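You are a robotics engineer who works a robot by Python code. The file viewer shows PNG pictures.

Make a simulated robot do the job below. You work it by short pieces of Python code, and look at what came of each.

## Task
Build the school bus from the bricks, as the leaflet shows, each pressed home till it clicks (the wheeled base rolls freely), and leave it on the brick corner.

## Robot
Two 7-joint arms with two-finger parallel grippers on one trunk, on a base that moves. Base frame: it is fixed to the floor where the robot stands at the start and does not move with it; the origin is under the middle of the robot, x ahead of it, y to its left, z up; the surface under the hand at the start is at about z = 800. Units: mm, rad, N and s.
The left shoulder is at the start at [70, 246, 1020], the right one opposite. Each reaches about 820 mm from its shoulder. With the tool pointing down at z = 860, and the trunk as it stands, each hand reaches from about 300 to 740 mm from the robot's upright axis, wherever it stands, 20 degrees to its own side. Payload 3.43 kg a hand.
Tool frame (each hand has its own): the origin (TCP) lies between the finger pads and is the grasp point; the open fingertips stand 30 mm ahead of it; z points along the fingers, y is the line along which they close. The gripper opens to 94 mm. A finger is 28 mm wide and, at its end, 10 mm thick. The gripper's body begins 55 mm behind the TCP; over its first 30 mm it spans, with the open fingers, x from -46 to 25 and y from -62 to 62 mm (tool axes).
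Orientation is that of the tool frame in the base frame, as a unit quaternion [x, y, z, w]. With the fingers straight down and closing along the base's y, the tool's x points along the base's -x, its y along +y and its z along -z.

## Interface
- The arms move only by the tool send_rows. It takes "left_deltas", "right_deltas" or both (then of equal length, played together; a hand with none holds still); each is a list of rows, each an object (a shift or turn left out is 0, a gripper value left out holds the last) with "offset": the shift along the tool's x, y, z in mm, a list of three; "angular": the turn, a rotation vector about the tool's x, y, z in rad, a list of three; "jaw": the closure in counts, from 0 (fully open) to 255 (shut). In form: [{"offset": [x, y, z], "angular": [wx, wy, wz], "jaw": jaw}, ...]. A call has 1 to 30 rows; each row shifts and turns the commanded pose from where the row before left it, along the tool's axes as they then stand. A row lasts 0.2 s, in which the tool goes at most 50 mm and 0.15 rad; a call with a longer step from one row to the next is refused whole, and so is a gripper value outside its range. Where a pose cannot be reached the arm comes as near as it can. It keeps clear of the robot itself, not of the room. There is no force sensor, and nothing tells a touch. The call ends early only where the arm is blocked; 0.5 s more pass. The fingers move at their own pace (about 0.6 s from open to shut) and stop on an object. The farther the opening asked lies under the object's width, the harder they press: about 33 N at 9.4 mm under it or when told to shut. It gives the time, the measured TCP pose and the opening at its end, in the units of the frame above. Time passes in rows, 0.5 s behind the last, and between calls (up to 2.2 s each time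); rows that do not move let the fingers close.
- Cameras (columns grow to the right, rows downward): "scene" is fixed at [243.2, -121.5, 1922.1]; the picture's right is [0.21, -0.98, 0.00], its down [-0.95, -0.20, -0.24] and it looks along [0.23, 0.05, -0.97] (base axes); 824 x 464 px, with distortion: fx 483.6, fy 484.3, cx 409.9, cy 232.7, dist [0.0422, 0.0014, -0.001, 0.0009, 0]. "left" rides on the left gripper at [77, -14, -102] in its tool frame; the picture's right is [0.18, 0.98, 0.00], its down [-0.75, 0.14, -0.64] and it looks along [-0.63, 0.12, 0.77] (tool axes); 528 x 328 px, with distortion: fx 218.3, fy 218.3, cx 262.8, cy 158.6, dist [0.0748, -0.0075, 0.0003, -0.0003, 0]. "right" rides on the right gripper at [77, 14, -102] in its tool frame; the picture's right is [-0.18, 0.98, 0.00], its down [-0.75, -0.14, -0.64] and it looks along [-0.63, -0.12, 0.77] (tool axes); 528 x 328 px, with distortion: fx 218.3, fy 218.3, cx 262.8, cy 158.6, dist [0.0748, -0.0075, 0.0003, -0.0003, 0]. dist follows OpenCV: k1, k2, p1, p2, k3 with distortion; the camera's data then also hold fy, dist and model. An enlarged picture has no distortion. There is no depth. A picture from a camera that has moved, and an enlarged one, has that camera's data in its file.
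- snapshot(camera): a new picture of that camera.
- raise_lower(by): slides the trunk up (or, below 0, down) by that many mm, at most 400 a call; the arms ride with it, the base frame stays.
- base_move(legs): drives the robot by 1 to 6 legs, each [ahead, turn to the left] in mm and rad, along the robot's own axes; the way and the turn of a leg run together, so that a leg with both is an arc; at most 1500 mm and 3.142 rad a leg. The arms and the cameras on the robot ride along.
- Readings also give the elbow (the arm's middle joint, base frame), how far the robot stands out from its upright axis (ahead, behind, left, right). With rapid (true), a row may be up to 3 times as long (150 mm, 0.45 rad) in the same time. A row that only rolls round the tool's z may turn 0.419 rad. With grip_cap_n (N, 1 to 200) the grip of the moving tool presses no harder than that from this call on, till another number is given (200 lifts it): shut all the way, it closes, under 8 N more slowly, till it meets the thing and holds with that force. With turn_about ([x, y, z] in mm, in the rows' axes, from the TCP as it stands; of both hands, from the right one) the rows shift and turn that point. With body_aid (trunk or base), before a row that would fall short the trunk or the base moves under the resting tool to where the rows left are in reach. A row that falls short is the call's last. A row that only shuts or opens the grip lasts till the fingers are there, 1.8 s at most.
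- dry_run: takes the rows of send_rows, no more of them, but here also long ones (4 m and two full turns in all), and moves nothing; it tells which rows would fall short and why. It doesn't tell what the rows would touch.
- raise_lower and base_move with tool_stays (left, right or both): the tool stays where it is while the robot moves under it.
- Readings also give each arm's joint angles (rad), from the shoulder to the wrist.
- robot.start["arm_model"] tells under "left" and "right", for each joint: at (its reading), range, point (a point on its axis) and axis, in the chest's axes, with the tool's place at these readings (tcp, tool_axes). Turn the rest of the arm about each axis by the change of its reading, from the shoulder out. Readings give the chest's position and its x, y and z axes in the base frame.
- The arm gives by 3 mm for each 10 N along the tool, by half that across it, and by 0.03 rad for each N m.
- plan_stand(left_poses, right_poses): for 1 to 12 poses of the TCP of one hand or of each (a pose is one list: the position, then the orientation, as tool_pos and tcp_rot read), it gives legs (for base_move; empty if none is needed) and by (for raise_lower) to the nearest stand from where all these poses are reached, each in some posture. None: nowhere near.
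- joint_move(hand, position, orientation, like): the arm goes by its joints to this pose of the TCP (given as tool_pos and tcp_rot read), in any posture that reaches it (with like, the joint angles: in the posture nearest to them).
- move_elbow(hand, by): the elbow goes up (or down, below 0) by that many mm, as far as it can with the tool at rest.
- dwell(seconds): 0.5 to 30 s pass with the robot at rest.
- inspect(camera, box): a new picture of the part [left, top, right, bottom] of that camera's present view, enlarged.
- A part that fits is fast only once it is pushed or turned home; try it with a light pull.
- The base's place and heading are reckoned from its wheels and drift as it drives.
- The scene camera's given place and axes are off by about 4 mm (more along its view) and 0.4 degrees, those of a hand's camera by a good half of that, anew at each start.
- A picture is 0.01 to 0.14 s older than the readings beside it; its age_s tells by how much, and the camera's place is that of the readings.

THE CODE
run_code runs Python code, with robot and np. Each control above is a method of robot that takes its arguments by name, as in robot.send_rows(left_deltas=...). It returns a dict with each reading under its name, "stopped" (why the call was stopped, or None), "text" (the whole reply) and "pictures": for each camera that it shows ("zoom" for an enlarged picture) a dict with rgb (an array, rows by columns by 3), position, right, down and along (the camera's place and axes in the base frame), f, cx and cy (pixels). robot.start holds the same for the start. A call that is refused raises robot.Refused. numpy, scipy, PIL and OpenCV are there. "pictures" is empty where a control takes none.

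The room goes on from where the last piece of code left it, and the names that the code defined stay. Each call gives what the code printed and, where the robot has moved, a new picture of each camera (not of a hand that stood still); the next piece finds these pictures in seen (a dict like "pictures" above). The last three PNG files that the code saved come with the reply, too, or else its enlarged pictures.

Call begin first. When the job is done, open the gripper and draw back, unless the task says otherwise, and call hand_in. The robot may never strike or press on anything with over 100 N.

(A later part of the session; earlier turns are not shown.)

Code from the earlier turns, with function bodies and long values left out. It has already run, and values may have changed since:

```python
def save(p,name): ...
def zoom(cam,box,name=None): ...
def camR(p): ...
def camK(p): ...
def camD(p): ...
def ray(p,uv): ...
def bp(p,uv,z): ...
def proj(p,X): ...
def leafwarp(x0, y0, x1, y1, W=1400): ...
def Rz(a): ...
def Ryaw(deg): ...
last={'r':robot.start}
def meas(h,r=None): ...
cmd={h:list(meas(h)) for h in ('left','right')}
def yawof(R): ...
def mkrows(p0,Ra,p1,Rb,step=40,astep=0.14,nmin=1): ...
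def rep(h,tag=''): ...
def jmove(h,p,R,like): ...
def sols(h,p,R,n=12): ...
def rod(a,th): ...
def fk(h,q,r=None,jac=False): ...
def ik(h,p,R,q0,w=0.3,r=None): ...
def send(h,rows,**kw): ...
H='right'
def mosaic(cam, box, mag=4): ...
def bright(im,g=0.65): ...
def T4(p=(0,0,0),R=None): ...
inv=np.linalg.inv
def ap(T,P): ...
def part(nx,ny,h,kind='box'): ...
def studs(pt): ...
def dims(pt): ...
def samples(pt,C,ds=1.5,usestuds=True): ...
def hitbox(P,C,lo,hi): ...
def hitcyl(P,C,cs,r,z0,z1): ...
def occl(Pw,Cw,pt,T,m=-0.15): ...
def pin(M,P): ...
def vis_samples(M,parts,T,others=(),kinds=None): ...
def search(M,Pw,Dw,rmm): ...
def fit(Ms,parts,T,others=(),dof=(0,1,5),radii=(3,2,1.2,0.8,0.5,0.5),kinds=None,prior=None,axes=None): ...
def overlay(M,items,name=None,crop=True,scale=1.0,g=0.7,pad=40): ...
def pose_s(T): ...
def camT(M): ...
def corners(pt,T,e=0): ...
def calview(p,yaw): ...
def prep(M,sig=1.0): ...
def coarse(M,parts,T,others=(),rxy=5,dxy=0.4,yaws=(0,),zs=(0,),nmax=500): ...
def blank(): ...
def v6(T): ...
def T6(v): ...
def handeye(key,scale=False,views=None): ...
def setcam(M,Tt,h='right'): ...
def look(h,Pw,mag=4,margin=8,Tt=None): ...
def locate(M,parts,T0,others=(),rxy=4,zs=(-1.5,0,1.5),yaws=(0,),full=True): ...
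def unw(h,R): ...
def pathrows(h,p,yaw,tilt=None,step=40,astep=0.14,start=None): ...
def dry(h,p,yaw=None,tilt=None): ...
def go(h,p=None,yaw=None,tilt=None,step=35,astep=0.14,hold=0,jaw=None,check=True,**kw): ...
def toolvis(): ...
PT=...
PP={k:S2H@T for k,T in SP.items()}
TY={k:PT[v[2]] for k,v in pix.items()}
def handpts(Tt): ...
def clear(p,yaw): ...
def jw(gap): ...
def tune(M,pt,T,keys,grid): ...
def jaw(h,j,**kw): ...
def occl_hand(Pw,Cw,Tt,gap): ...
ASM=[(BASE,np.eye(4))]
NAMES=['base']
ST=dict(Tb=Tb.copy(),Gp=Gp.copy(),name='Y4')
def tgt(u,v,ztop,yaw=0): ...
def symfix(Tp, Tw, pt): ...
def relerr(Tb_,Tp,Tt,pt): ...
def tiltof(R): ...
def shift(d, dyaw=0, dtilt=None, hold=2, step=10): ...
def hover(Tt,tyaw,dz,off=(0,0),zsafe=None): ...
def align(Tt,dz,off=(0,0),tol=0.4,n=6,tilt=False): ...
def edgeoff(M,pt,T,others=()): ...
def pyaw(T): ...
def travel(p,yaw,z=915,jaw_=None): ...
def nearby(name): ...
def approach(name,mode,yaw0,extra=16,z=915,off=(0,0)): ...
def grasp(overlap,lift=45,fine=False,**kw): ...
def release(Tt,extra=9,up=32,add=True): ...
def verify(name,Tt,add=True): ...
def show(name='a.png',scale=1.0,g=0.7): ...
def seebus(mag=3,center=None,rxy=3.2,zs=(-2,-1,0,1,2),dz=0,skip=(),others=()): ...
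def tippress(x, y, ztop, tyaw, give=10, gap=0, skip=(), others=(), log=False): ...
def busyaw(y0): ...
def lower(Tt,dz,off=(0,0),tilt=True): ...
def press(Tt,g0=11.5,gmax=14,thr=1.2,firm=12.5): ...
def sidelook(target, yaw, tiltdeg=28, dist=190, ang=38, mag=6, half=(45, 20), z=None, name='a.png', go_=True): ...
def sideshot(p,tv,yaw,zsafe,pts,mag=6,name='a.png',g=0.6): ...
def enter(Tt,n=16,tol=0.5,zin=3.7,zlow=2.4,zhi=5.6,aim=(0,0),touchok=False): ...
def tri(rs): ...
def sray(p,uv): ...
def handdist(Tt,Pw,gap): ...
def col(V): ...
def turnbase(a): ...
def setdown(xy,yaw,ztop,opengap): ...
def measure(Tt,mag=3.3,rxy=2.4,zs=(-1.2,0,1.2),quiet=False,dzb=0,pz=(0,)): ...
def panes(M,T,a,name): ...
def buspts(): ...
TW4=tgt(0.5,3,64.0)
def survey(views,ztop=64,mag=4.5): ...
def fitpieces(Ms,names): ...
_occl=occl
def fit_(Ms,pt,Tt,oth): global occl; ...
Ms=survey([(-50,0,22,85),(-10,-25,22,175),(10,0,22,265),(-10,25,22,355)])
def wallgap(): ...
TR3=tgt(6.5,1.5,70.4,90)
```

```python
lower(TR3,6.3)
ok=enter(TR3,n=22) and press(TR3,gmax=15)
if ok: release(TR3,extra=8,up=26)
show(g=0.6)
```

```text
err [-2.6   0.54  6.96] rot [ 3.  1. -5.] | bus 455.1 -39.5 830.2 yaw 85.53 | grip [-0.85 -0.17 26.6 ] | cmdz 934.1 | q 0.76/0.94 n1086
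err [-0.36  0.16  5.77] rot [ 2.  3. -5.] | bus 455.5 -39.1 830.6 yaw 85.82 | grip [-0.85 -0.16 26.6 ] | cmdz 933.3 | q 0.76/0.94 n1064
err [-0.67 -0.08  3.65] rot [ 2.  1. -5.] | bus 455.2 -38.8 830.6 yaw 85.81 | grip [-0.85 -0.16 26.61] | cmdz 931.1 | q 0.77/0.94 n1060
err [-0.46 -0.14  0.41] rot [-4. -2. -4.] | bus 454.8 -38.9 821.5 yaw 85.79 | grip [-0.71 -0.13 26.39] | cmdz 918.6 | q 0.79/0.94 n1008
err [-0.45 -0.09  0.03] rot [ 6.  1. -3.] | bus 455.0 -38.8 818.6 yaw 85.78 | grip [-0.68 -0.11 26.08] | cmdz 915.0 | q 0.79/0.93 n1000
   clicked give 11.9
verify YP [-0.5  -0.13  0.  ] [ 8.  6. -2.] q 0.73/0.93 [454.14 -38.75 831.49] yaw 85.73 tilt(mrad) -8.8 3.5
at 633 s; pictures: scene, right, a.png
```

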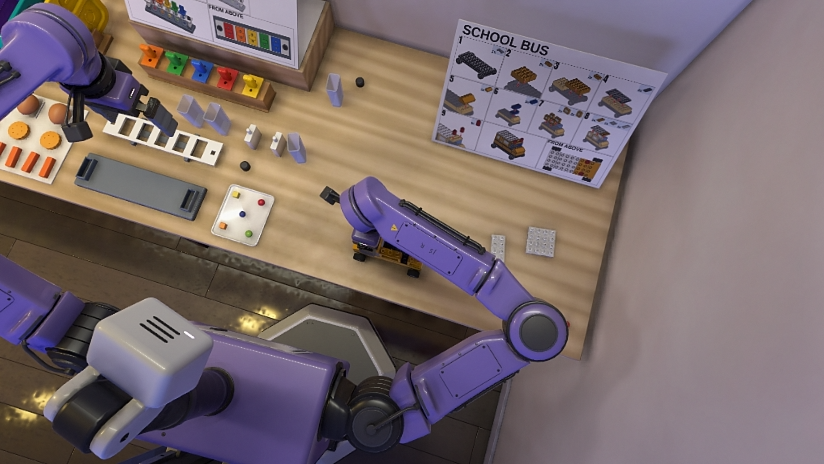

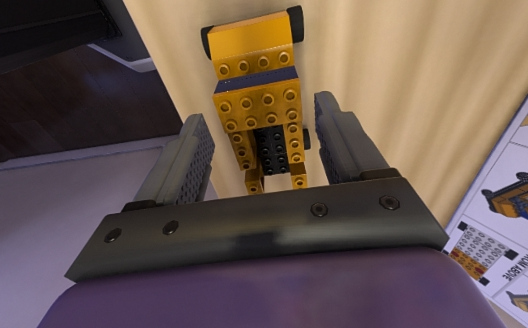

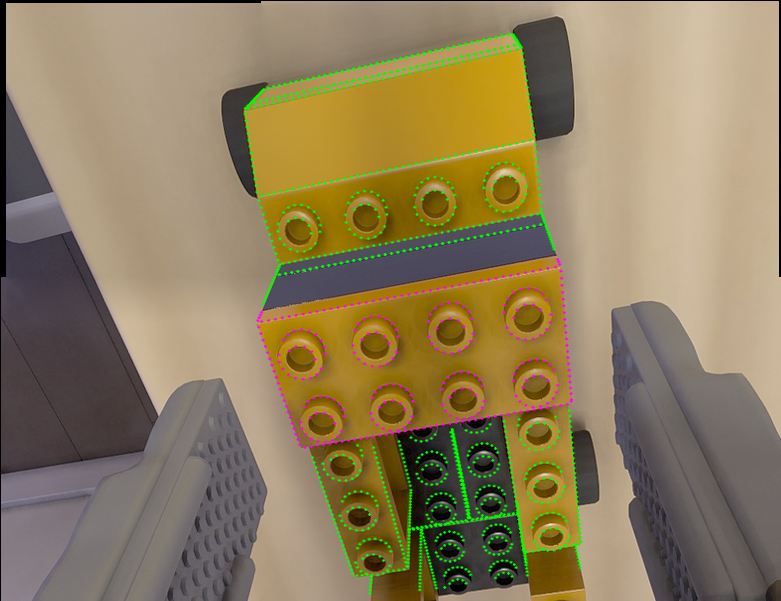

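```python
approach('W44','w',273,extra=12,z=960,off=(8,0)); print(wallgap()); grasp(3.6,lift=40,fine=True)
TR2=tgt(3.5,1.5,70.4)
hover(TR2,busyaw(265),15,off=(-2,0),zsafe=965); measure(TR2,rxy=6,zs=(-3,-1.5,0,1.5,3),pz=(-1,0,1)); show(g=0.8)
```

```text
W44 [ 548.55 -375.86  805.93] yaw 3.02 tilt(mrad) 0.0 0.0 q 0.94 0.92 tool yaw 273.0 (125, 115) [1.852, 1.333, 1.14, 1.496, 1.133, 1.7, -2.03]
ext 589 gap if elbow/wrist [85, 102] elbow [213.3, -373.1, 1083.7]
   fine [-0.35 -0.48 -0.92]
   fine [ 0.59 -0.41 -0.61]
   fine [ 0.45 -0.31  0.58]
   fine [ 0.38 -0.33 -0.28]
gap 62.5 62.5 grip [-8.48 -0.1  26.81] tilt [-7.  7.] q 0.96
err [-1.4   1.96 15.21] rot [ 2.  8. 10.] | bus 455.9 -39.7 831.1 yaw 85.22 | grip [-8.59 -0.1  26.97] | cmdz 943.7 | q 0.87/0.95 n665
at 649 s; pictures: scene, right, a.png
```

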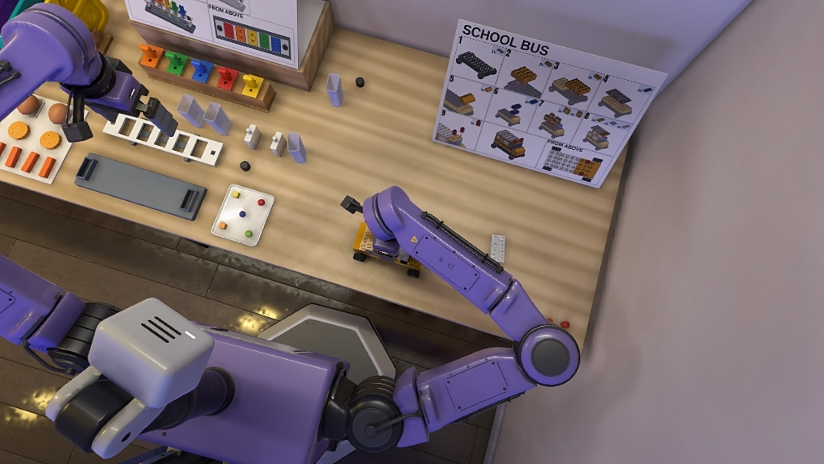

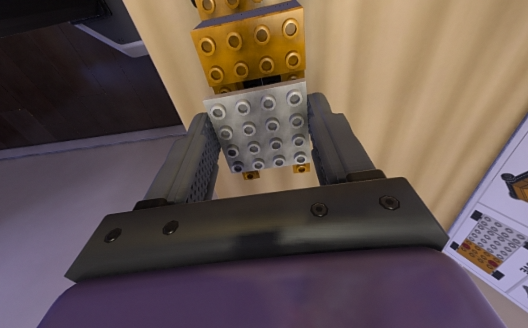

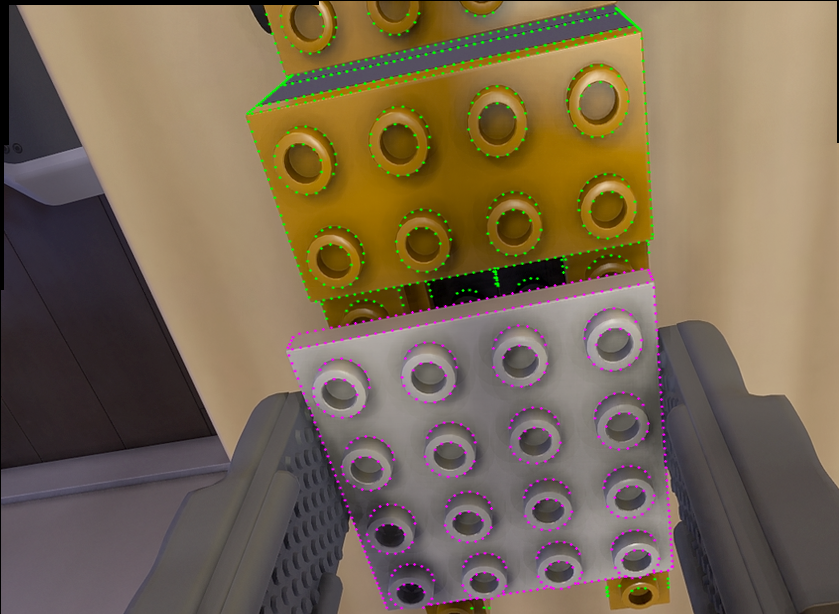

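```python
lower(TR2,9,(-1.5,0)); lower(TR2,5.6,(-0.9,0),tilt=False)
ok=enter(TR2,aim=(-0.05,0),zhi=5.4,n=22) and press(TR2,g0=10,gmax=14,firm=11.5)
if ok: release(TR2,extra=8,up=26)
show(g=0.8)
```

```text
err [-2.31 -1.75  9.49] rot [ 5. -2. -1.] | bus 454.6 -38.9 830.6 yaw 85.28 | grip [-8.6  -0.1  26.97] | cmdz 937.5 | q 0.89/0.95 n650
err [-1.9   0.17  6.23] rot [ 5.  1. -1.] | bus 454.8 -37.9 829.9 yaw 85.33 | grip [-8.67 -0.11 27.07] | cmdz 933.7 | q 0.88/0.96 n636
err [ 0.51 -0.57  6.28] rot [ 6. -2. -0.] | bus 454.3 -38.2 829.8 yaw 85.31 | grip [-8.49 -0.09 26.83] | cmdz 933.4 | q 0.87/0.95 n608
err [0.04 0.78 5.04] rot [ 5. -2. -0.] | bus 455.1 -38.2 830.8 yaw 85.31 | grip [-8.5  -0.09 26.84] | cmdz 933.1 | q 0.89/0.96 n596
err [ 0.41 -0.11  6.1 ] rot [ 5. -2. -0.] | bus 454.9 -38.7 829.8 yaw 85.31 | grip [-8.48 -0.09 26.82] | cmdz 933.1 | q 0.87/0.95 n604
err [ 0.11 -0.39  3.71] rot [ 5. -2.  1.] | bus 454.6 -38.3 829.9 yaw 85.21 | grip [-8.49 -0.09 26.83] | cmdz 930.9 | q 0.87/0.96 n599
err [ 0.1  -0.35  3.51] rot [ 4. -2.  1.] | bus 454.6 -38.4 828.9 yaw 85.21 | grip [-8.5  -0.09 26.84] | cmdz 929.7 | q 0.87/0.96 n598
err [ 0.18 -0.34  0.24] rot [-2.  3.  1.] | bus 454.3 -38.2 822.6 yaw 85.22 | grip [-8.43 -0.08 26.73] | cmdz 920.0 | q 0.86/0.96 n605
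err [ 0.18 -0.34  0.23] rot [-2.  3.  1.] | bus 454.3 -38.3 818.6 yaw 85.22 | grip [-8.43 -0.09 26.7 ] | cmdz 915.9 | q 0.86/0.96 n603
   clicked give 11.5
verify W44 [ 0.44 -0.24  0.78] [ 1.  1. -1.] q 0.83/0.97 [454.34 -39.27 829.76] yaw 85.36 tilt(mrad) -2.6 1.6
at 660 s; pictures: scene, right, a.png
```

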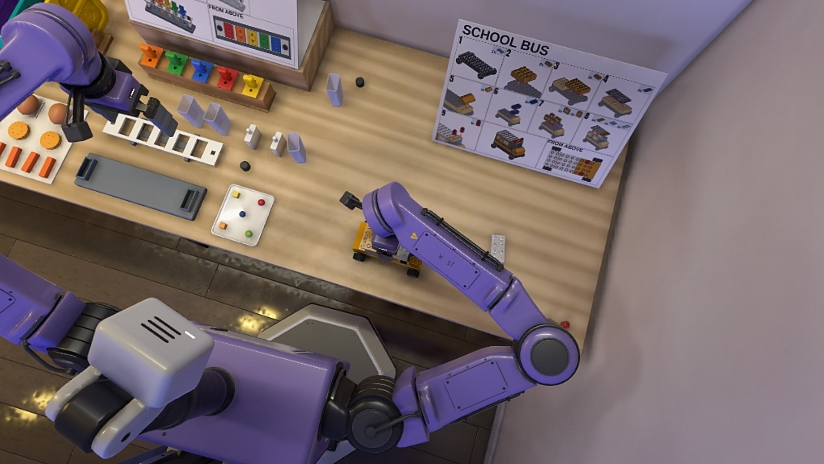

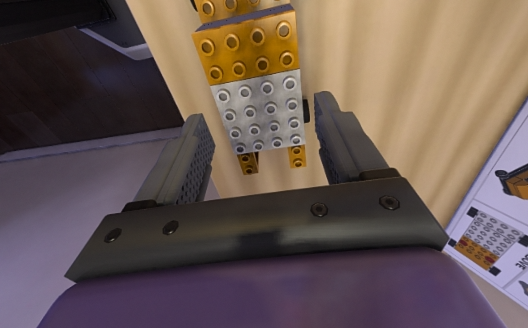

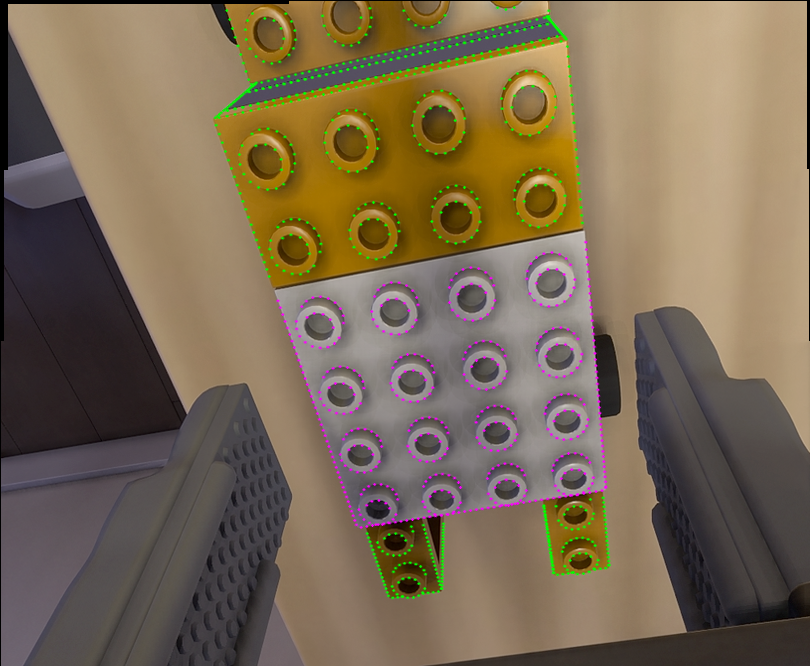

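```python
approach('W24','l',277,extra=12,z=960); grasp(3.6,lift=40,fine=True)
TR1=tgt(0.5,1.5,70.4,90)
hover(TR1,busyaw(85),15,off=(-2,0),zsafe=965); measure(TR1,rxy=6,zs=(-3,-1.5,0,1.5,3),pz=(-1,0,1))
lower(TR1,9,(-1.5,0)); lower(TR1,5.6,(-0.9,0),tilt=False)
ok=enter(TR1,aim=(-0.1,0),zhi=5.4,n=22); print(ok); show(g=0.8)
```

```text
W24 [ 511.03 -281.47  804.  ] yaw 7.29 tilt(mrad) 0.0 0.0 q 0.95 0.86 tool yaw 277.3 (210, 159) [1.894, 1.415, 1.129, 1.855, 1.054, 1.731, -1.834]
   fine [-0.14  1.1  -0.08]
gap 62.7 62.7 grip [ 0.87 -0.12 27.05] tilt [-12.   3.] q 0.96
err [-3.26  0.06 15.71] rot [-8. -6. -6.] | bus 454.1 -37.9 828.9 yaw 85.68 | grip [ 0.74 -0.17 27.16] | cmdz 942.2 | q 0.92/0.79 n696
err [-1.66  0.62  7.88] rot [-1.  2.  2.] | bus 454.8 -37.4 830.4 yaw 85.55 | grip [ 0.75 -0.17 27.12] | cmdz 935.5 | q 0.90/0.78 n679
err [-1.13  0.67  4.51] rot [-1.  3.  1.] | bus 455.6 -37.1 831.5 yaw 85.49 | grip [ 0.73 -0.17 27.14] | cmdz 933.2 | q 0.90/0.78 n654
err [-0.02 -0.3   6.36] rot [-2.  2.  2.] | bus 455.1 -37.5 830.5 yaw 85.47 | grip [ 0.78 -0.16 27.07] | cmdz 934.1 | q 0.90/0.80 n678
err [-1.   -0.58  3.98] rot [-1.  4.  1.] | bus 454.9 -36.4 830.7 yaw 85.49 | grip [ 0.72 -0.18 27.14] | cmdz 931.9 | q 0.90/0.77 n658
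err [0.35 0.5  5.62] rot [-2.  2.  1.] | bus 455.4 -37.2 830.8 yaw 85.50 | grip [ 0.78 -0.16 27.08] | cmdz 933.6 | q 0.90/0.80 n677
err [0.36 0.2  5.54] rot [-2.  2.  1.] | bus 455.5 -37.5 830.9 yaw 85.49 | grip [ 0.77 -0.16 27.1 ] | cmdz 933.6 | q 0.89/0.80 n675
err [0.39 0.13 3.25] rot [0. 1. 1.] | bus 455.5 -37.6 831.0 yaw 85.49 | grip [ 0.77 -0.17 27.1 ] | cmdz 931.4 | q 0.91/0.80 n671
True
at 683 s; pictures: scene, right, a.png
```

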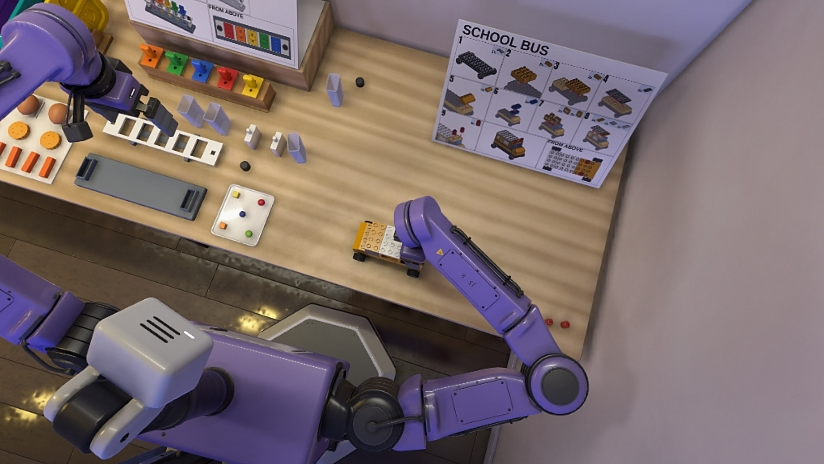

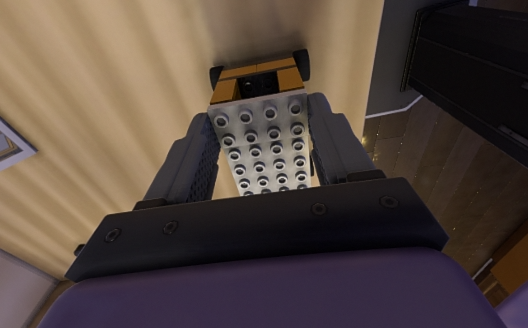

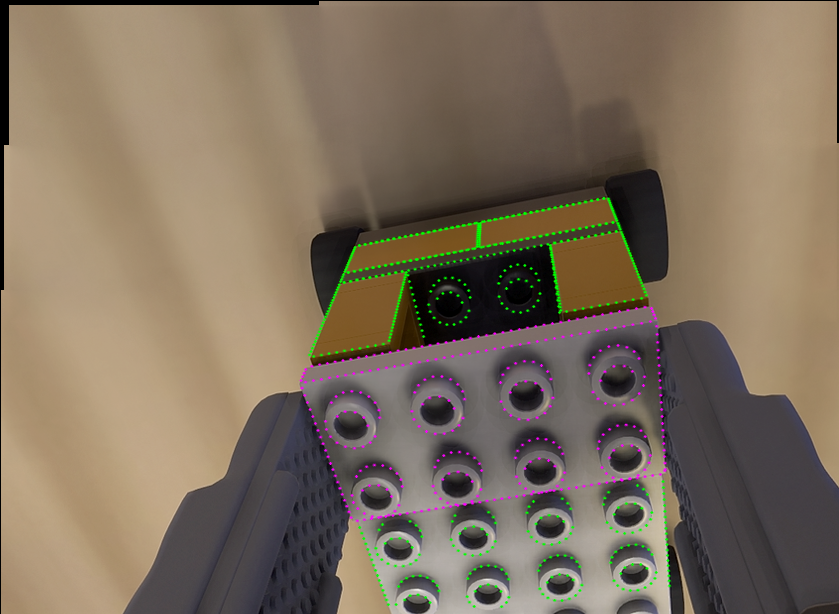

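```python
ok=press(TR1,g0=7.5,gmax=11.5,firm=9.5); assert ok
release(TR1,extra=8,up=26); show('b.png',0.8,0.8)
travel([400,-300,965],180,z=965,jaw_=jw(32)); print(wallgap())
go(H,[385,-380,900],step=20); print(wallgap())
go(H,[370,-419,885],step=15,hold=2); print(wallgap(),last['r']['right_joint angles'])
M=look(H,np.vstack([corners(TY[k],PP[k],10) for k in('r1','r2')]),5)
for k in('r1','r2'):
    T,i1=locate(M,TY[k],T4(PP[k][:3,3]-[0,0,2],0.),rxy=8,zs=(-3,-1.5,0,1.5,3),full=False); print(pose_s(T),i1['inl']); PP[k]=T
overlay(M,[(TY[k],PP[k]) for k in('r1','r2')],'a.png',scale=2,pad=60);
```

```text
err [ 0.48  0.1  -0.42] rot [-7.  3. -2.] | bus 454.8 -37.6 826.2 yaw 85.65 | grip [ 0.78 -0.17 27.1 ] | cmdz 922.9 | q 0.92/0.76 n634
err [ 0.48  0.1  -0.5 ] rot [-7.  1. -3.] | bus 454.8 -37.8 821.3 yaw 85.66 | grip [ 0.78 -0.17 27.1 ] | cmdz 918.2 | q 0.92/0.75 n633
   clicked give 9.6
verify W24 [-2.43  0.19  0.22] [-3. 25.  2.] q 0.92/0.47 [456.51 -37.47 830.62] yaw 85.60 tilt(mrad) 0.7 -4.4
ext 598 gap if elbow/wrist [69, 85] elbow [90.1, -384.5, 1060.7]
ext 599 gap if elbow/wrist [66, 84] elbow [50.0, -375.1, 1047.3]
ext 620 gap if elbow/wrist [44, 62] elbow [40.8, -370.8, 1046.6] [1.822, 1.979, 1.407, 1.955, 0.81, 2.058, -0.745]
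[ 368.04 -419.68  814.52] yaw 0.02 tilt(mrad) 0.0 0.0 0.7204301075268817
[ 370.96 -457.11  815.4 ] yaw -0.01 tilt(mrad) 0.0 0.0 0.8709677419354839
at 695 s; pictures: scene, right, b.png, a.png
```

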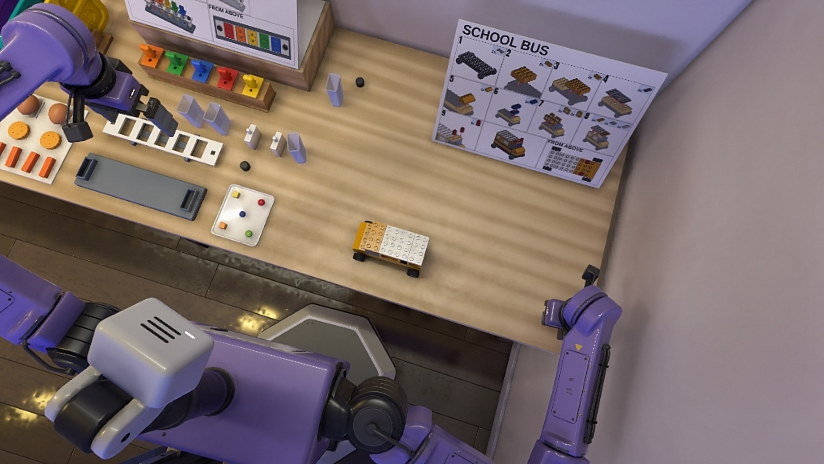

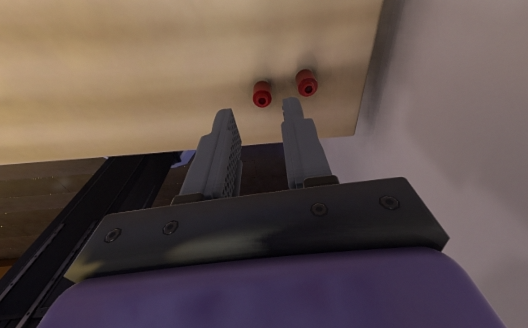

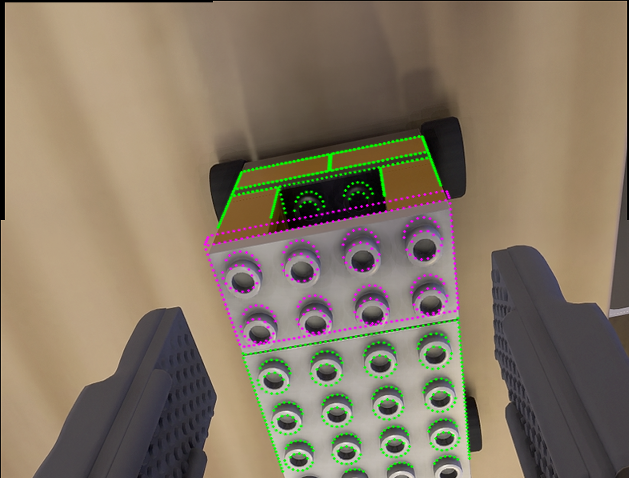

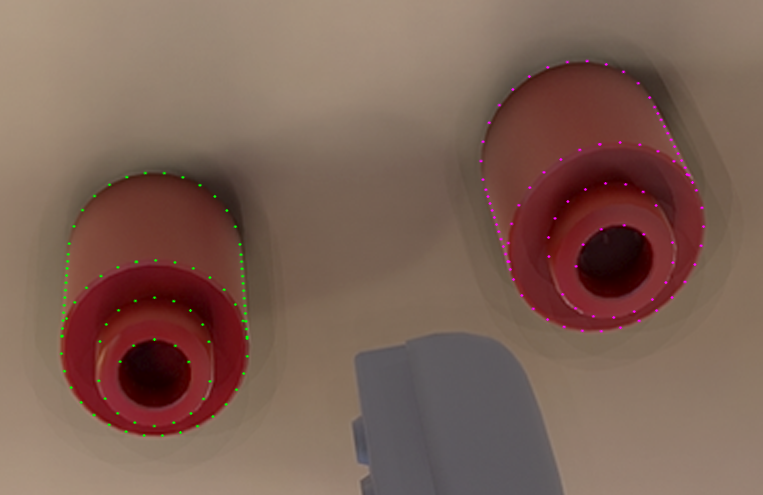

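```python
Sx=robot.snapshot(camera=H)['pictures'][H]; print('table edge',bp(Sx,[[384,2],[354,135]],799), [round(-511-0.09*x) for x in (440,310)], NAMES[-3:])
_dims=dims
def dims(pt):
    if 'rad' in pt: return pt['rad'],pt['rad'],pt['h']
    return _dims(pt)
for rad in (7.4,7.5,7.6,7.7,7.8):
    PT['r']['rad']=rad; o=[]
    for k in('r1','r2'):
        T,i1=locate(M,TY[k],PP[k],rxy=3.2,zs=(-1,1,3,5,7),full=False); o.append('%s %.2f %.2f'%(T[:3,3],i1['inl'],np.mean(np.exp(-(i1['r']/.12)**2))))
    print(rad,o)
print(meas(H)[0]-cmd[H][0]); blank()
```

```text
table edge [[ 411.58 -511.75  799.  ]
 [ 302.69 -501.65  799.  ]] [-551, -539] ['YP', 'W44', 'W24']
7.4 ['[ 370.55 -420.2   820.37] 0.78 0.46', '[ 373.53 -456.34  821.53] 0.81 0.39']
7.5 ['[ 369.86 -420.07  818.74] 0.87 0.45', '[ 373.68 -456.31  821.52] 0.74 0.50']
7.6 ['[ 369.21 -419.92  817.2 ] 0.78 0.47', '[ 372.63 -456.62  819.17] 0.82 0.52']
7.7 ['[ 368.51 -419.78  815.6 ] 0.73 0.46', '[ 371.64 -456.91  816.93] 0.88 0.55']
7.8 ['[ 367.92 -419.65  814.23] 0.72 0.46', '[ 370.8  -457.16  815.03] 0.87 0.57']
[-0.3 -0.4  0.5]
at 695 s; pictures: n.png
```

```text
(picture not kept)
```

```python
PT['r']['rad']=7.6; PP['r1']=T4([369.2,-419.9,818],0.); PP['r2']=T4([372.3,-456.7,818],0.)
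go(H,[370,-400,885],250); print(wallgap())
approach('r1','w',250,extra=12,z=885); print(wallgap()); PP['r1'][2,3]=np.clip(PP['r1'][2,3],817,819)
grasp(11,lift=40)
go(H,[420,-300,900],step=25)
TL1=tgt(7,0,89.6)
ST['mag']=5
hover(TL1,busyaw(265),13,zsafe=975); measure(TL1,rxy=6,zs=(-3,-1.5,0,1.5,3),pz=(-1,0,1)); show(g=0.7,scale=0.8); print(last['r']['right_joint angles'])
```

```text
ext 600 gap if elbow/wrist [64, 82] elbow [32.4, -366.2, 1057.4]
r1 [ 369.57 -419.62  818.16] yaw -0.04 tilt(mrad) 0.0 0.0 q 0.84 0.82 tool yaw 250.0 (60, 288) [1.688, 1.974, 1.422, 1.955, 0.909, 1.881, -1.873]
ext 619 gap if elbow/wrist [45, 63] elbow [37.1, -368.5, 1058.3]
gap 13.9 13.9 grip [ 0.65 -0.23 19.37] tilt [0. 0.] q 0.79
err [-0.08 -0.15 12.  ] rot [0. 0. 0.] | bus 456.9 -37.9 831.3 yaw 85.73 | grip [ 0.46 -0.41 19.61] | cmdz 952.6 | q 0.71/0.82 n1139
[1.682, 0.841, 1.677, 2.073, 1.014, 2.103, -1.0]
at 709 s; pictures: scene, right, a.png
```

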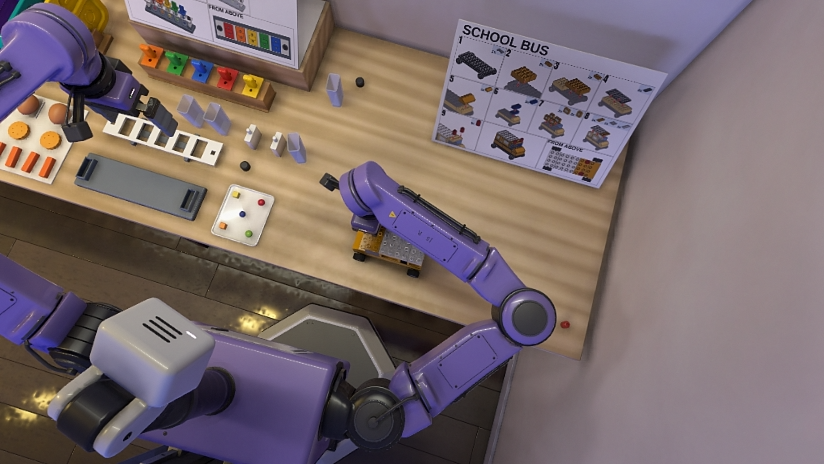

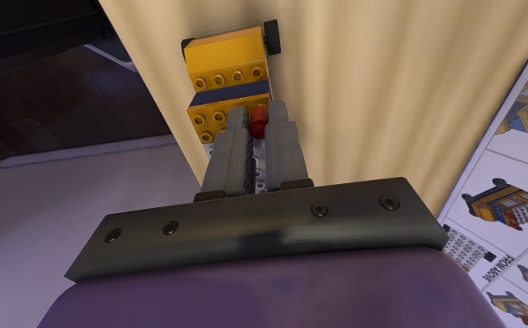

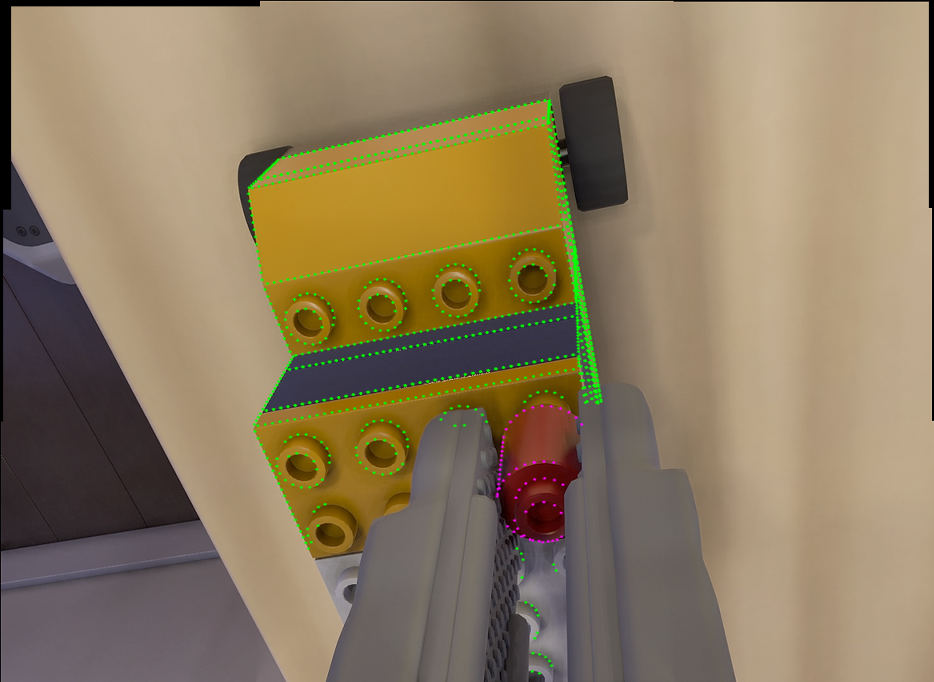

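```python
ST['mag']=4
lower(TL1,6.3,tilt=False)
ok=enter(TL1,aim=(-0.1,0),zlow=2.9,n=22,tol=0.45); print(ok,ST['zfree']); show(g=0.7)
```

```text
err [ 1.   -0.57  7.26] rot [0. 0. 0.] | bus 456.3 -38.6 830.9 yaw 85.71 | grip [ 0.82 -0.28 19.13] | cmdz 946.9 | q 0.68/0.75 n1089
err [-0.06 -0.1   7.22] rot [0. 0. 0.] | bus 456.5 -38.4 830.0 yaw 85.71 | grip [ 0.91 -0.27 18.98] | cmdz 945.8 | q 0.66/0.76 n1102
err [-0.96 -0.56  4.41] rot [0. 0. 0.] | bus 456.0 -37.5 830.5 yaw 85.74 | grip [ 0.84 -0.28 19.12] | cmdz 943.6 | q 0.67/0.71 n1096
err [ 0.91 -0.09  5.82] rot [0. 0. 0.] | bus 455.8 -38.8 830.1 yaw 85.71 | grip [ 0.74 -0.38 19.37] | cmdz 944.8 | q 0.66/0.75 n1084
err [-0.28  0.37  6.13] rot [0. 0. 0.] | bus 456.4 -38.3 830.2 yaw 85.71 | grip [ 0.95 -0.25 18.94] | cmdz 944.8 | q 0.66/0.76 n1098
err [-0.78 -0.14  3.73] rot [0. 0. 0.] | bus 455.9 -37.3 829.8 yaw 85.70 | grip [ 0.78 -0.31 19.23] | cmdz 942.6 | q 0.74/0.75 n1095
err [-0.24  0.12  5.47] rot [0. 0. 0.] | bus 455.9 -38.0 830.4 yaw 85.70 | grip [ 0.62 -0.36 19.41] | cmdz 944.9 | q 0.66/0.75 n1095
err [-0.06 -0.    3.64] rot [0. 0. 0.] | bus 455.7 -38.1 830.1 yaw 85.70 | grip [ 0.74 -0.36 19.36] | cmdz 942.7 | q 0.68/0.75 n1082
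True 830.3262556844943
at 716 s; pictures: scene, right, a.png
```

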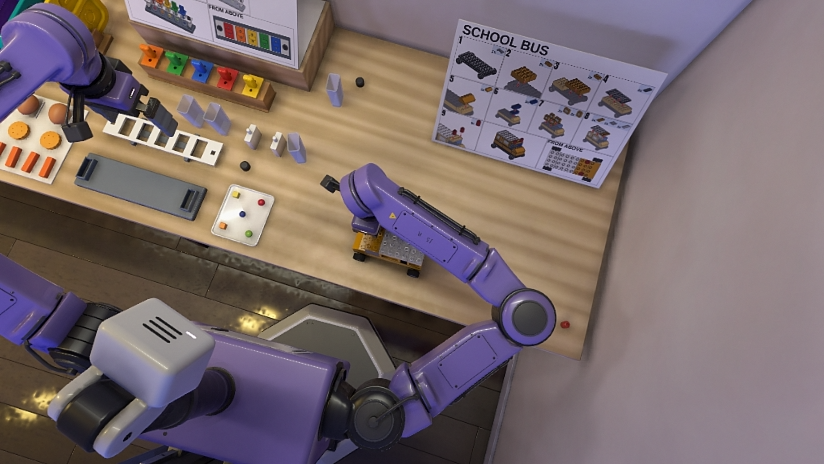

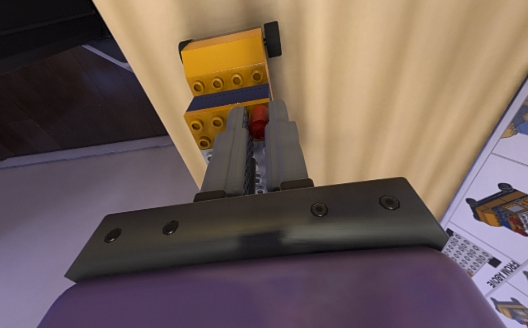

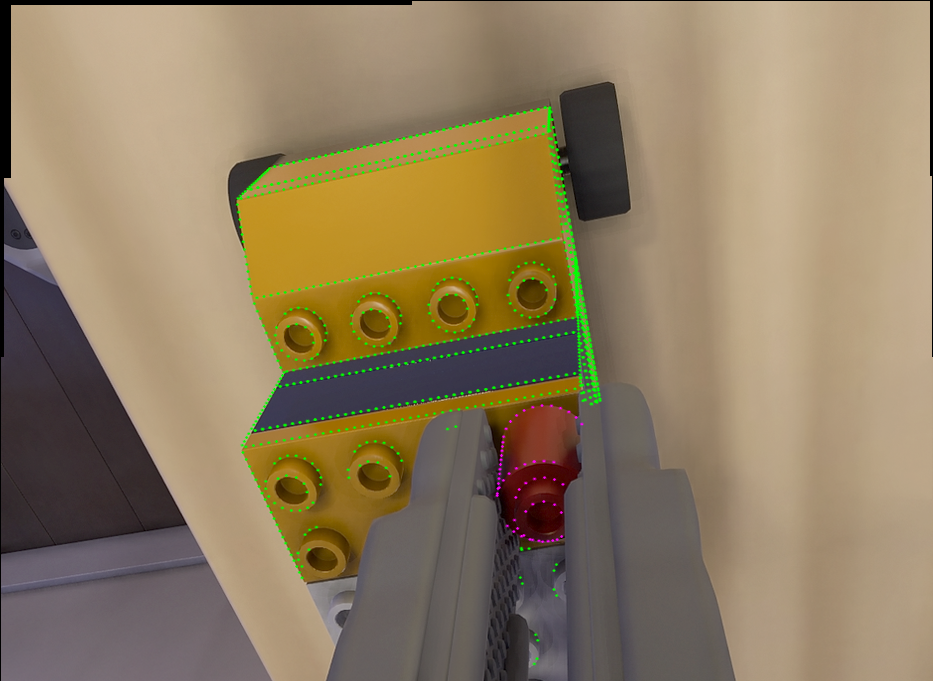

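```python
ok=press(TL1,g0=4,gmax=7.5,firm=6)
if ok: release(TL1,extra=7,up=26)
show(g=0.7); print(NAMES[-2:])
```

```text
err [0.08 0.15 3.66] rot [0. 0. 0.] | bus 454.9 -38.2 825.7 yaw 85.72 | grip [ 0.74 -0.35 19.35] | cmdz 938.0 | q 0.68/0.71 n1081
err [-0.05  0.08  3.59] rot [0. 0. 0.] | bus 455.0 -38.2 824.8 yaw 85.73 | grip [ 0.67 -0.33 19.43] | cmdz 937.1 | q 0.68/0.75 n1083
err [-0.01  0.14  3.52] rot [0. 0. 0.] | bus 454.9 -38.2 823.4 yaw 85.75 | grip [ 0.65 -0.35 19.48] | cmdz 935.7 | q 0.67/0.73 n1081
err [-0.02  0.12  3.52] rot [0. 0. 0.] | bus 454.9 -38.2 822.8 yaw 85.75 | grip [ 0.64 -0.35 19.49] | cmdz 935.1 | q 0.67/0.75 n1081
   NOT clicked give 7.5
['W44', 'W24']
at 720 s; pictures: scene, a.png
```

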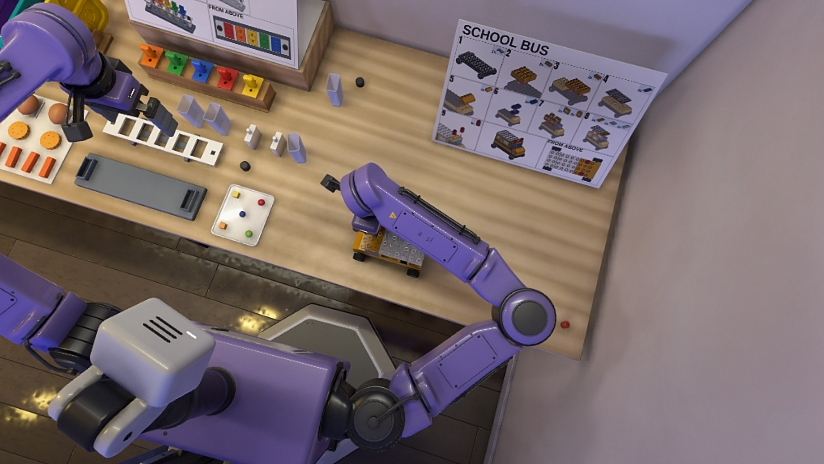

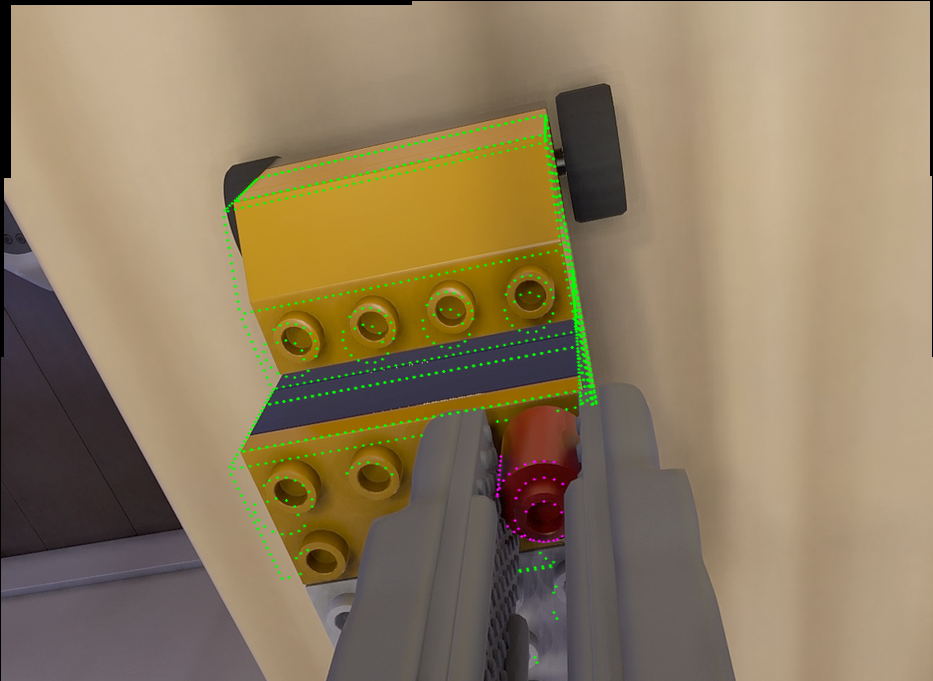

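```python
shift([0,0,3]); ST['mag']=6; measure(TL1,zs=(-2,-1,0,1,2))
M=ST['M']; pt=TY['r1']; Tp=ST['Tp']
def sub(names): return [a for a,n in zip(ASM,NAMES) if n in names]
for names,kinds in ((['YP'],None),(['YP'],[0,3,4,5]),(['YP','S'],[0,3,4,5]),(['YP','S','W44'],[3,4,5]),(NAMES,[3,4,5])):
    oth=[(pt,Tp)]
    Tb_,ib=fit(M,sub(names),ST['Tb'],oth,dof=range(6),radii=(.8,.6,.5,.4,.4),kinds=kinds); print(names[:3],kinds,relerr(Tb_,Tp,TL1,pt),'%.2f'%ib['inl'],ib['n'])
for kinds in (None,[0,1,2],[3,4,5],[0,3,4,5]):
    Tq,ip=fit(M,pt,Tp,dof=(0,1,2),radii=(.6,.5,.4,.4),kinds=kinds); print(kinds,(inv(M['cmd'])@Tq)[:3,3],ip['inl'],ip['n'])
overlay(M,[(pt,Tp)],'a.png',scale=2.5,pad=130);
```

```text
err [ 1.14 -1.19  6.34] rot [0. 0. 0.] | bus 454.5 -38.2 830.0 yaw 85.68 | grip [ 0.93 -0.2  18.89] | cmdz 945.1 | q 0.77/0.81 n1090
['YP'] None (array([ 0.95, -1.24,  6.45]), array([  2.57, -22.34,   0.07])) 0.95 173
['YP'] [0, 3, 4, 5] (array([ 1.16, -1.17,  6.67]), array([-4.82,  4.89,  4.86])) 0.97 119
['YP', 'S'] [0, 3, 4, 5] (array([ 0.86, -1.2 ,  6.32]), array([ 1.64, -0.14, -0.53])) 0.97 383
['YP', 'S', 'W44'] [3, 4, 5] (array([ 0.59, -1.  ,  5.96]), array([ 0.65, -2.92, -1.3 ])) 0.90 154
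['base', 'Y4', 'Y3'] [3, 4, 5] (array([ 0.59, -1.  ,  5.96]), array([ 0.65, -2.92, -1.3 ])) 0.90 154
None [ 0.4  -0.36 19.67] 0.8983050847457628 59
[0, 1, 2] [ 0.35 -0.49 19.8 ] 0.85 40
[3, 4, 5] [ 1.71  0.16 17.67] 0.9375 16
[0, 3, 4, 5] [-0.95 -0.59 21.6 ] 0.8 35
at 720 s; pictures: scene, a.png
```

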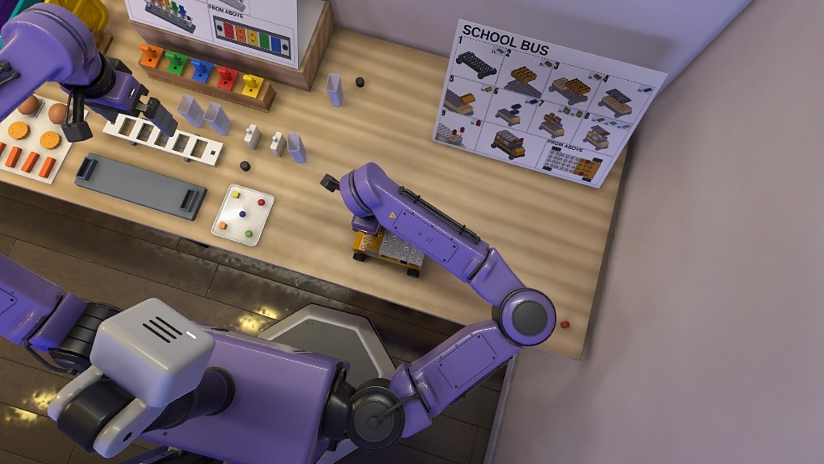

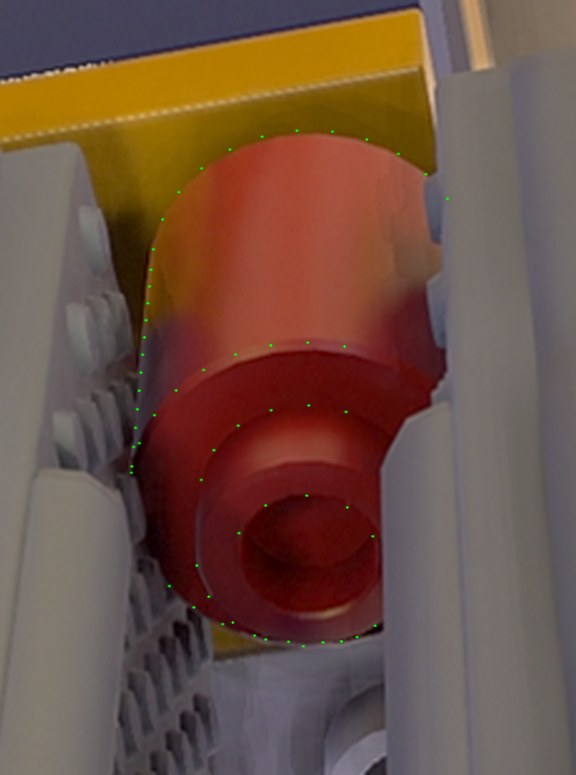

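```python
ST['Gp'][:3,3]=[1.05,-0.15,18.75]; ST['lock']=True; ST['mag']=4.5
measure(TL1); ST['zfree']=ST['Tb'][2,3]
def tryround(Tt,aim,n=20,tol=0.35):
    for i in range(n):
        b=ST['err'].copy(); b[:2]-=aim; give=ST['zfree']-ST['Tb'][2,3]; exy=np.abs(b[:2]).max()
        if b[2]<4.45 and (exy<tol+0.1 or b[2]<3.75): return True
        if exy<tol: shift([0,0,max(3.4-b[2],-2.2)],step=3)
        else:
            if b[2]<4.7: shift([0,0,5.5-b[2]+max(0,give)],hold=0)
            shift([-0.8*b[0],-0.8*b[1],min(0,5.8-b[2])])
        measure(Tt,zs=(-2,-1,0,1,2))
        if ST['err'][2]>4.9: ST['zfree']=0.5*(ST['zfree']+ST['Tb'][2,3])
    return False
print(tryround(TL1,np.array([-0.2,0])))
for i in range(3):
    shift([0,0,-1.8],step=2); b,_=measure(TL1,dzb=-1,zs=(-2,-1,0,1,2)); print('   give',ST['zfree']-ST['Tb'][2,3])
    if b[2]<1.2: break
blank()
```

```text
err [ 0.45 -1.2   6.47] rot [0. 0. 0.] | bus 454.5 -38.2 830.4 yaw 85.74 | grip [ 1.05 -0.15 18.75] | cmdz 945.1 | q 0.72/1.00 n1096
err [0.05 0.07 6.5 ] rot [0. 0. 0.] | bus 454.8 -38.3 829.7 yaw 85.72 | grip [ 1.05 -0.15 18.75] | cmdz 944.5 | q 0.70/1.00 n1099
err [0.08 0.12 4.46] rot [0. 0. 0.] | bus 454.8 -38.3 829.5 yaw 85.71 | grip [ 1.05 -0.15 18.75] | cmdz 942.3 | q 0.70/1.00 n1083
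err [-0.35 -0.04  3.56] rot [0. 0. 0.] | bus 454.7 -37.9 829.4 yaw 85.75 | grip [ 1.05 -0.15 18.75] | cmdz 941.2 | q 0.72/1.00 n1085
True
err [-0.36 -0.06  2.89] rot [0. 0. 0.] | bus 454.6 -37.9 828.3 yaw 85.74 | grip [ 1.05 -0.15 18.75] | cmdz 939.4 | q 0.70/1.00 n1084
   give 1.7533534005905267
err [-0.36  0.03  0.92] rot [0. 0. 0.] | bus 454.6 -37.9 828.5 yaw 85.75 | grip [ 1.05 -0.15 18.75] | cmdz 937.6 | q 0.72/1.00 n1073
   give 1.5366224812491964
at 724 s; pictures: scene, right, n.png
```

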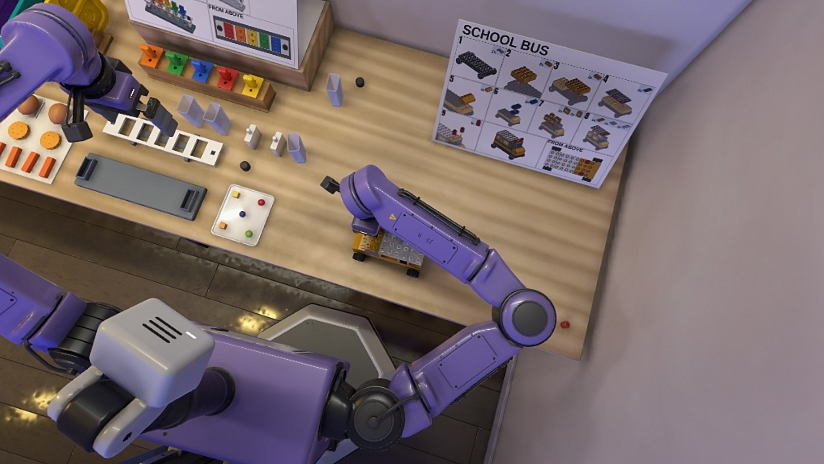

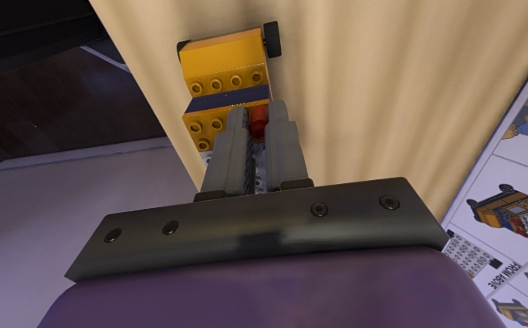

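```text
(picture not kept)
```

```python
def finish(Tt,firm=6):
    for i in range(2):
        give=ST['zfree']-ST['Tb'][2,3]
        if give>firm-0.7: break
        shift([0,0,give-firm],step=2); measure(Tt,dzb=give-firm+0.5,zs=(-2,-1,0,1,2))
    give=ST['zfree']-ST['Tb'][2,3]; print('give',give); shift([0,0,give-0.5],hold=1,step=5); ST['Tb'][2,3]+=give-0.5
finish(TL1); ST['lock']=False
release(TL1,extra=7,up=26); 
if 'r1' not in NAMES: ASM.append((TY['r1'],TL1)); NAMES.append('r1')
show('b.png',0.8,0.8)
travel([400,-300,975],250,z=975,jaw_=jw(28)); go(H,[380,-400,890],step=25); print(wallgap())
go(H,[372,-440,885],step=15,hold=1); print(wallgap(),clear([372,-457,840],250),clear([372,-457,840],270))
```

```text
err [-0.35  0.15 -0.  ] rot [0. 0. 0.] | bus 454.3 -38.1 825.1 yaw 85.81 | grip [ 1.05 -0.15 18.75] | cmdz 933.1 | q 0.71/1.00 n1067
err [ 0.33 -0.01  0.03] rot [0. 0. 0.] | bus 454.3 -38.1 823.7 yaw 85.75 | grip [ 1.05 -0.15 18.75] | cmdz 932.1 | q 0.74/1.00 n1061
give 6.382850978985971
verify r1 [ 0.74 -0.14  2.45] [ 0. -0. 29.] q 0.69/0.76 [455.29 -36.24 831.41] yaw 85.84 tilt(mrad) -5.7 -1.3
ext 603 gap if elbow/wrist [62, 80] elbow [50.4, -374.2, 1046.4]
ext 642 gap if elbow/wrist [22, 40] elbow [41.4, -373.1, 1048.8] (22, 282) (21, 282)
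at 735 s; pictures: scene, right, b.png
```

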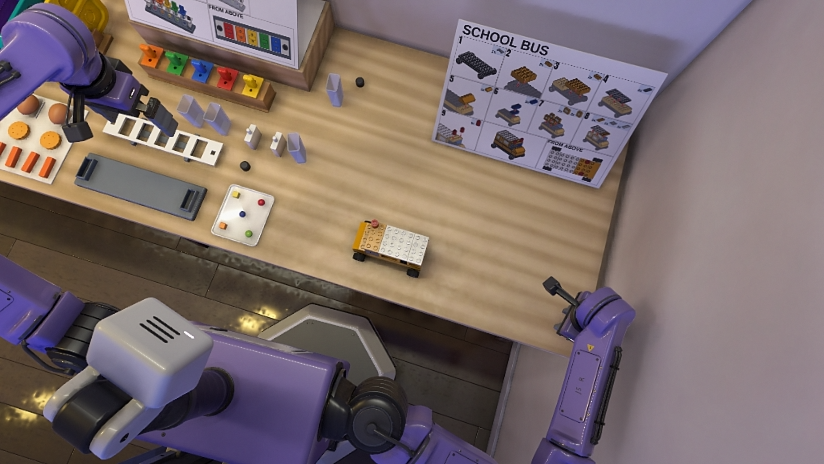

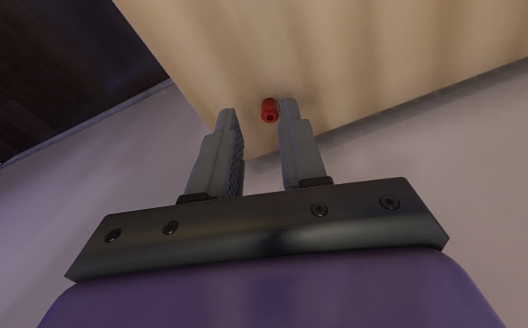

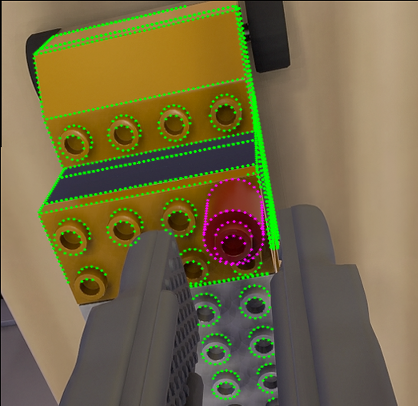

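```python
PT['r']['rad']=7.57
approach('r2','w',250,extra=12,z=885); print(wallgap()); PP['r2'][2,3]=np.clip(PP['r2'][2,3],817,819)
grasp(11,lift=40); print(wallgap())
go(H,[385,-400,890],step=20); go(H,[420,-300,900],step=25)
TL2=tgt(7,3,89.6); ST['mag']=4.5
hover(TL2,busyaw(265),13,zsafe=990); gs=[]
for mg in (4,5,6):
    ST['mag']=mg; measure(TL2,rxy=5,zs=(-3,-1.5,0,1.5,3),pz=(-1,0,1)); gs.append(ST['Gp'][:3,3].copy())
print(np.mean(gs,0)); show(g=0.7,scale=0.7)
```

```text
r2 [ 371.24 -455.22  819.5 ] yaw -0.05 tilt(mrad) 0.0 0.0 q 0.74 0.75 tool yaw 250.0 (23, 284) [1.829, 1.951, 1.33, 1.813, 0.848, 1.944, -2.021]
ext 658 gap if elbow/wrist [7, 24] elbow [46.5, -374.1, 1046.5]
gap 14.3 14.3 grip [-2.01 -0.31 20.16] tilt [0. 0.] q 0.82
ext 658 gap if elbow/wrist [7, 24] elbow [49.0, -374.4, 1048.3]
err [ 0.01 -0.51 13.53] rot [0. 0. 0.] | bus 454.9 -36.3 831.5 yaw 85.42 | grip [-1.85 -0.06 19.59] | cmdz 954.2 | q 0.68/0.80 n926
err [ 0.86 -0.13 13.33] rot [0. 0. 0.] | bus 454.8 -36.3 831.5 yaw 85.41 | grip [-1.64 -0.3  19.47] | cmdz 954.2 | q 0.81/0.86 n920
err [ 0.41  0.01 12.69] rot [0. 0. 0.] | bus 454.8 -36.3 831.6 yaw 85.44 | grip [-2.08 -0.42 20.06] | cmdz 954.2 | q 0.82/0.98 n918
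[-1.86 -0.26 19.71]
at 747 s; pictures: scene, right, a.png
```

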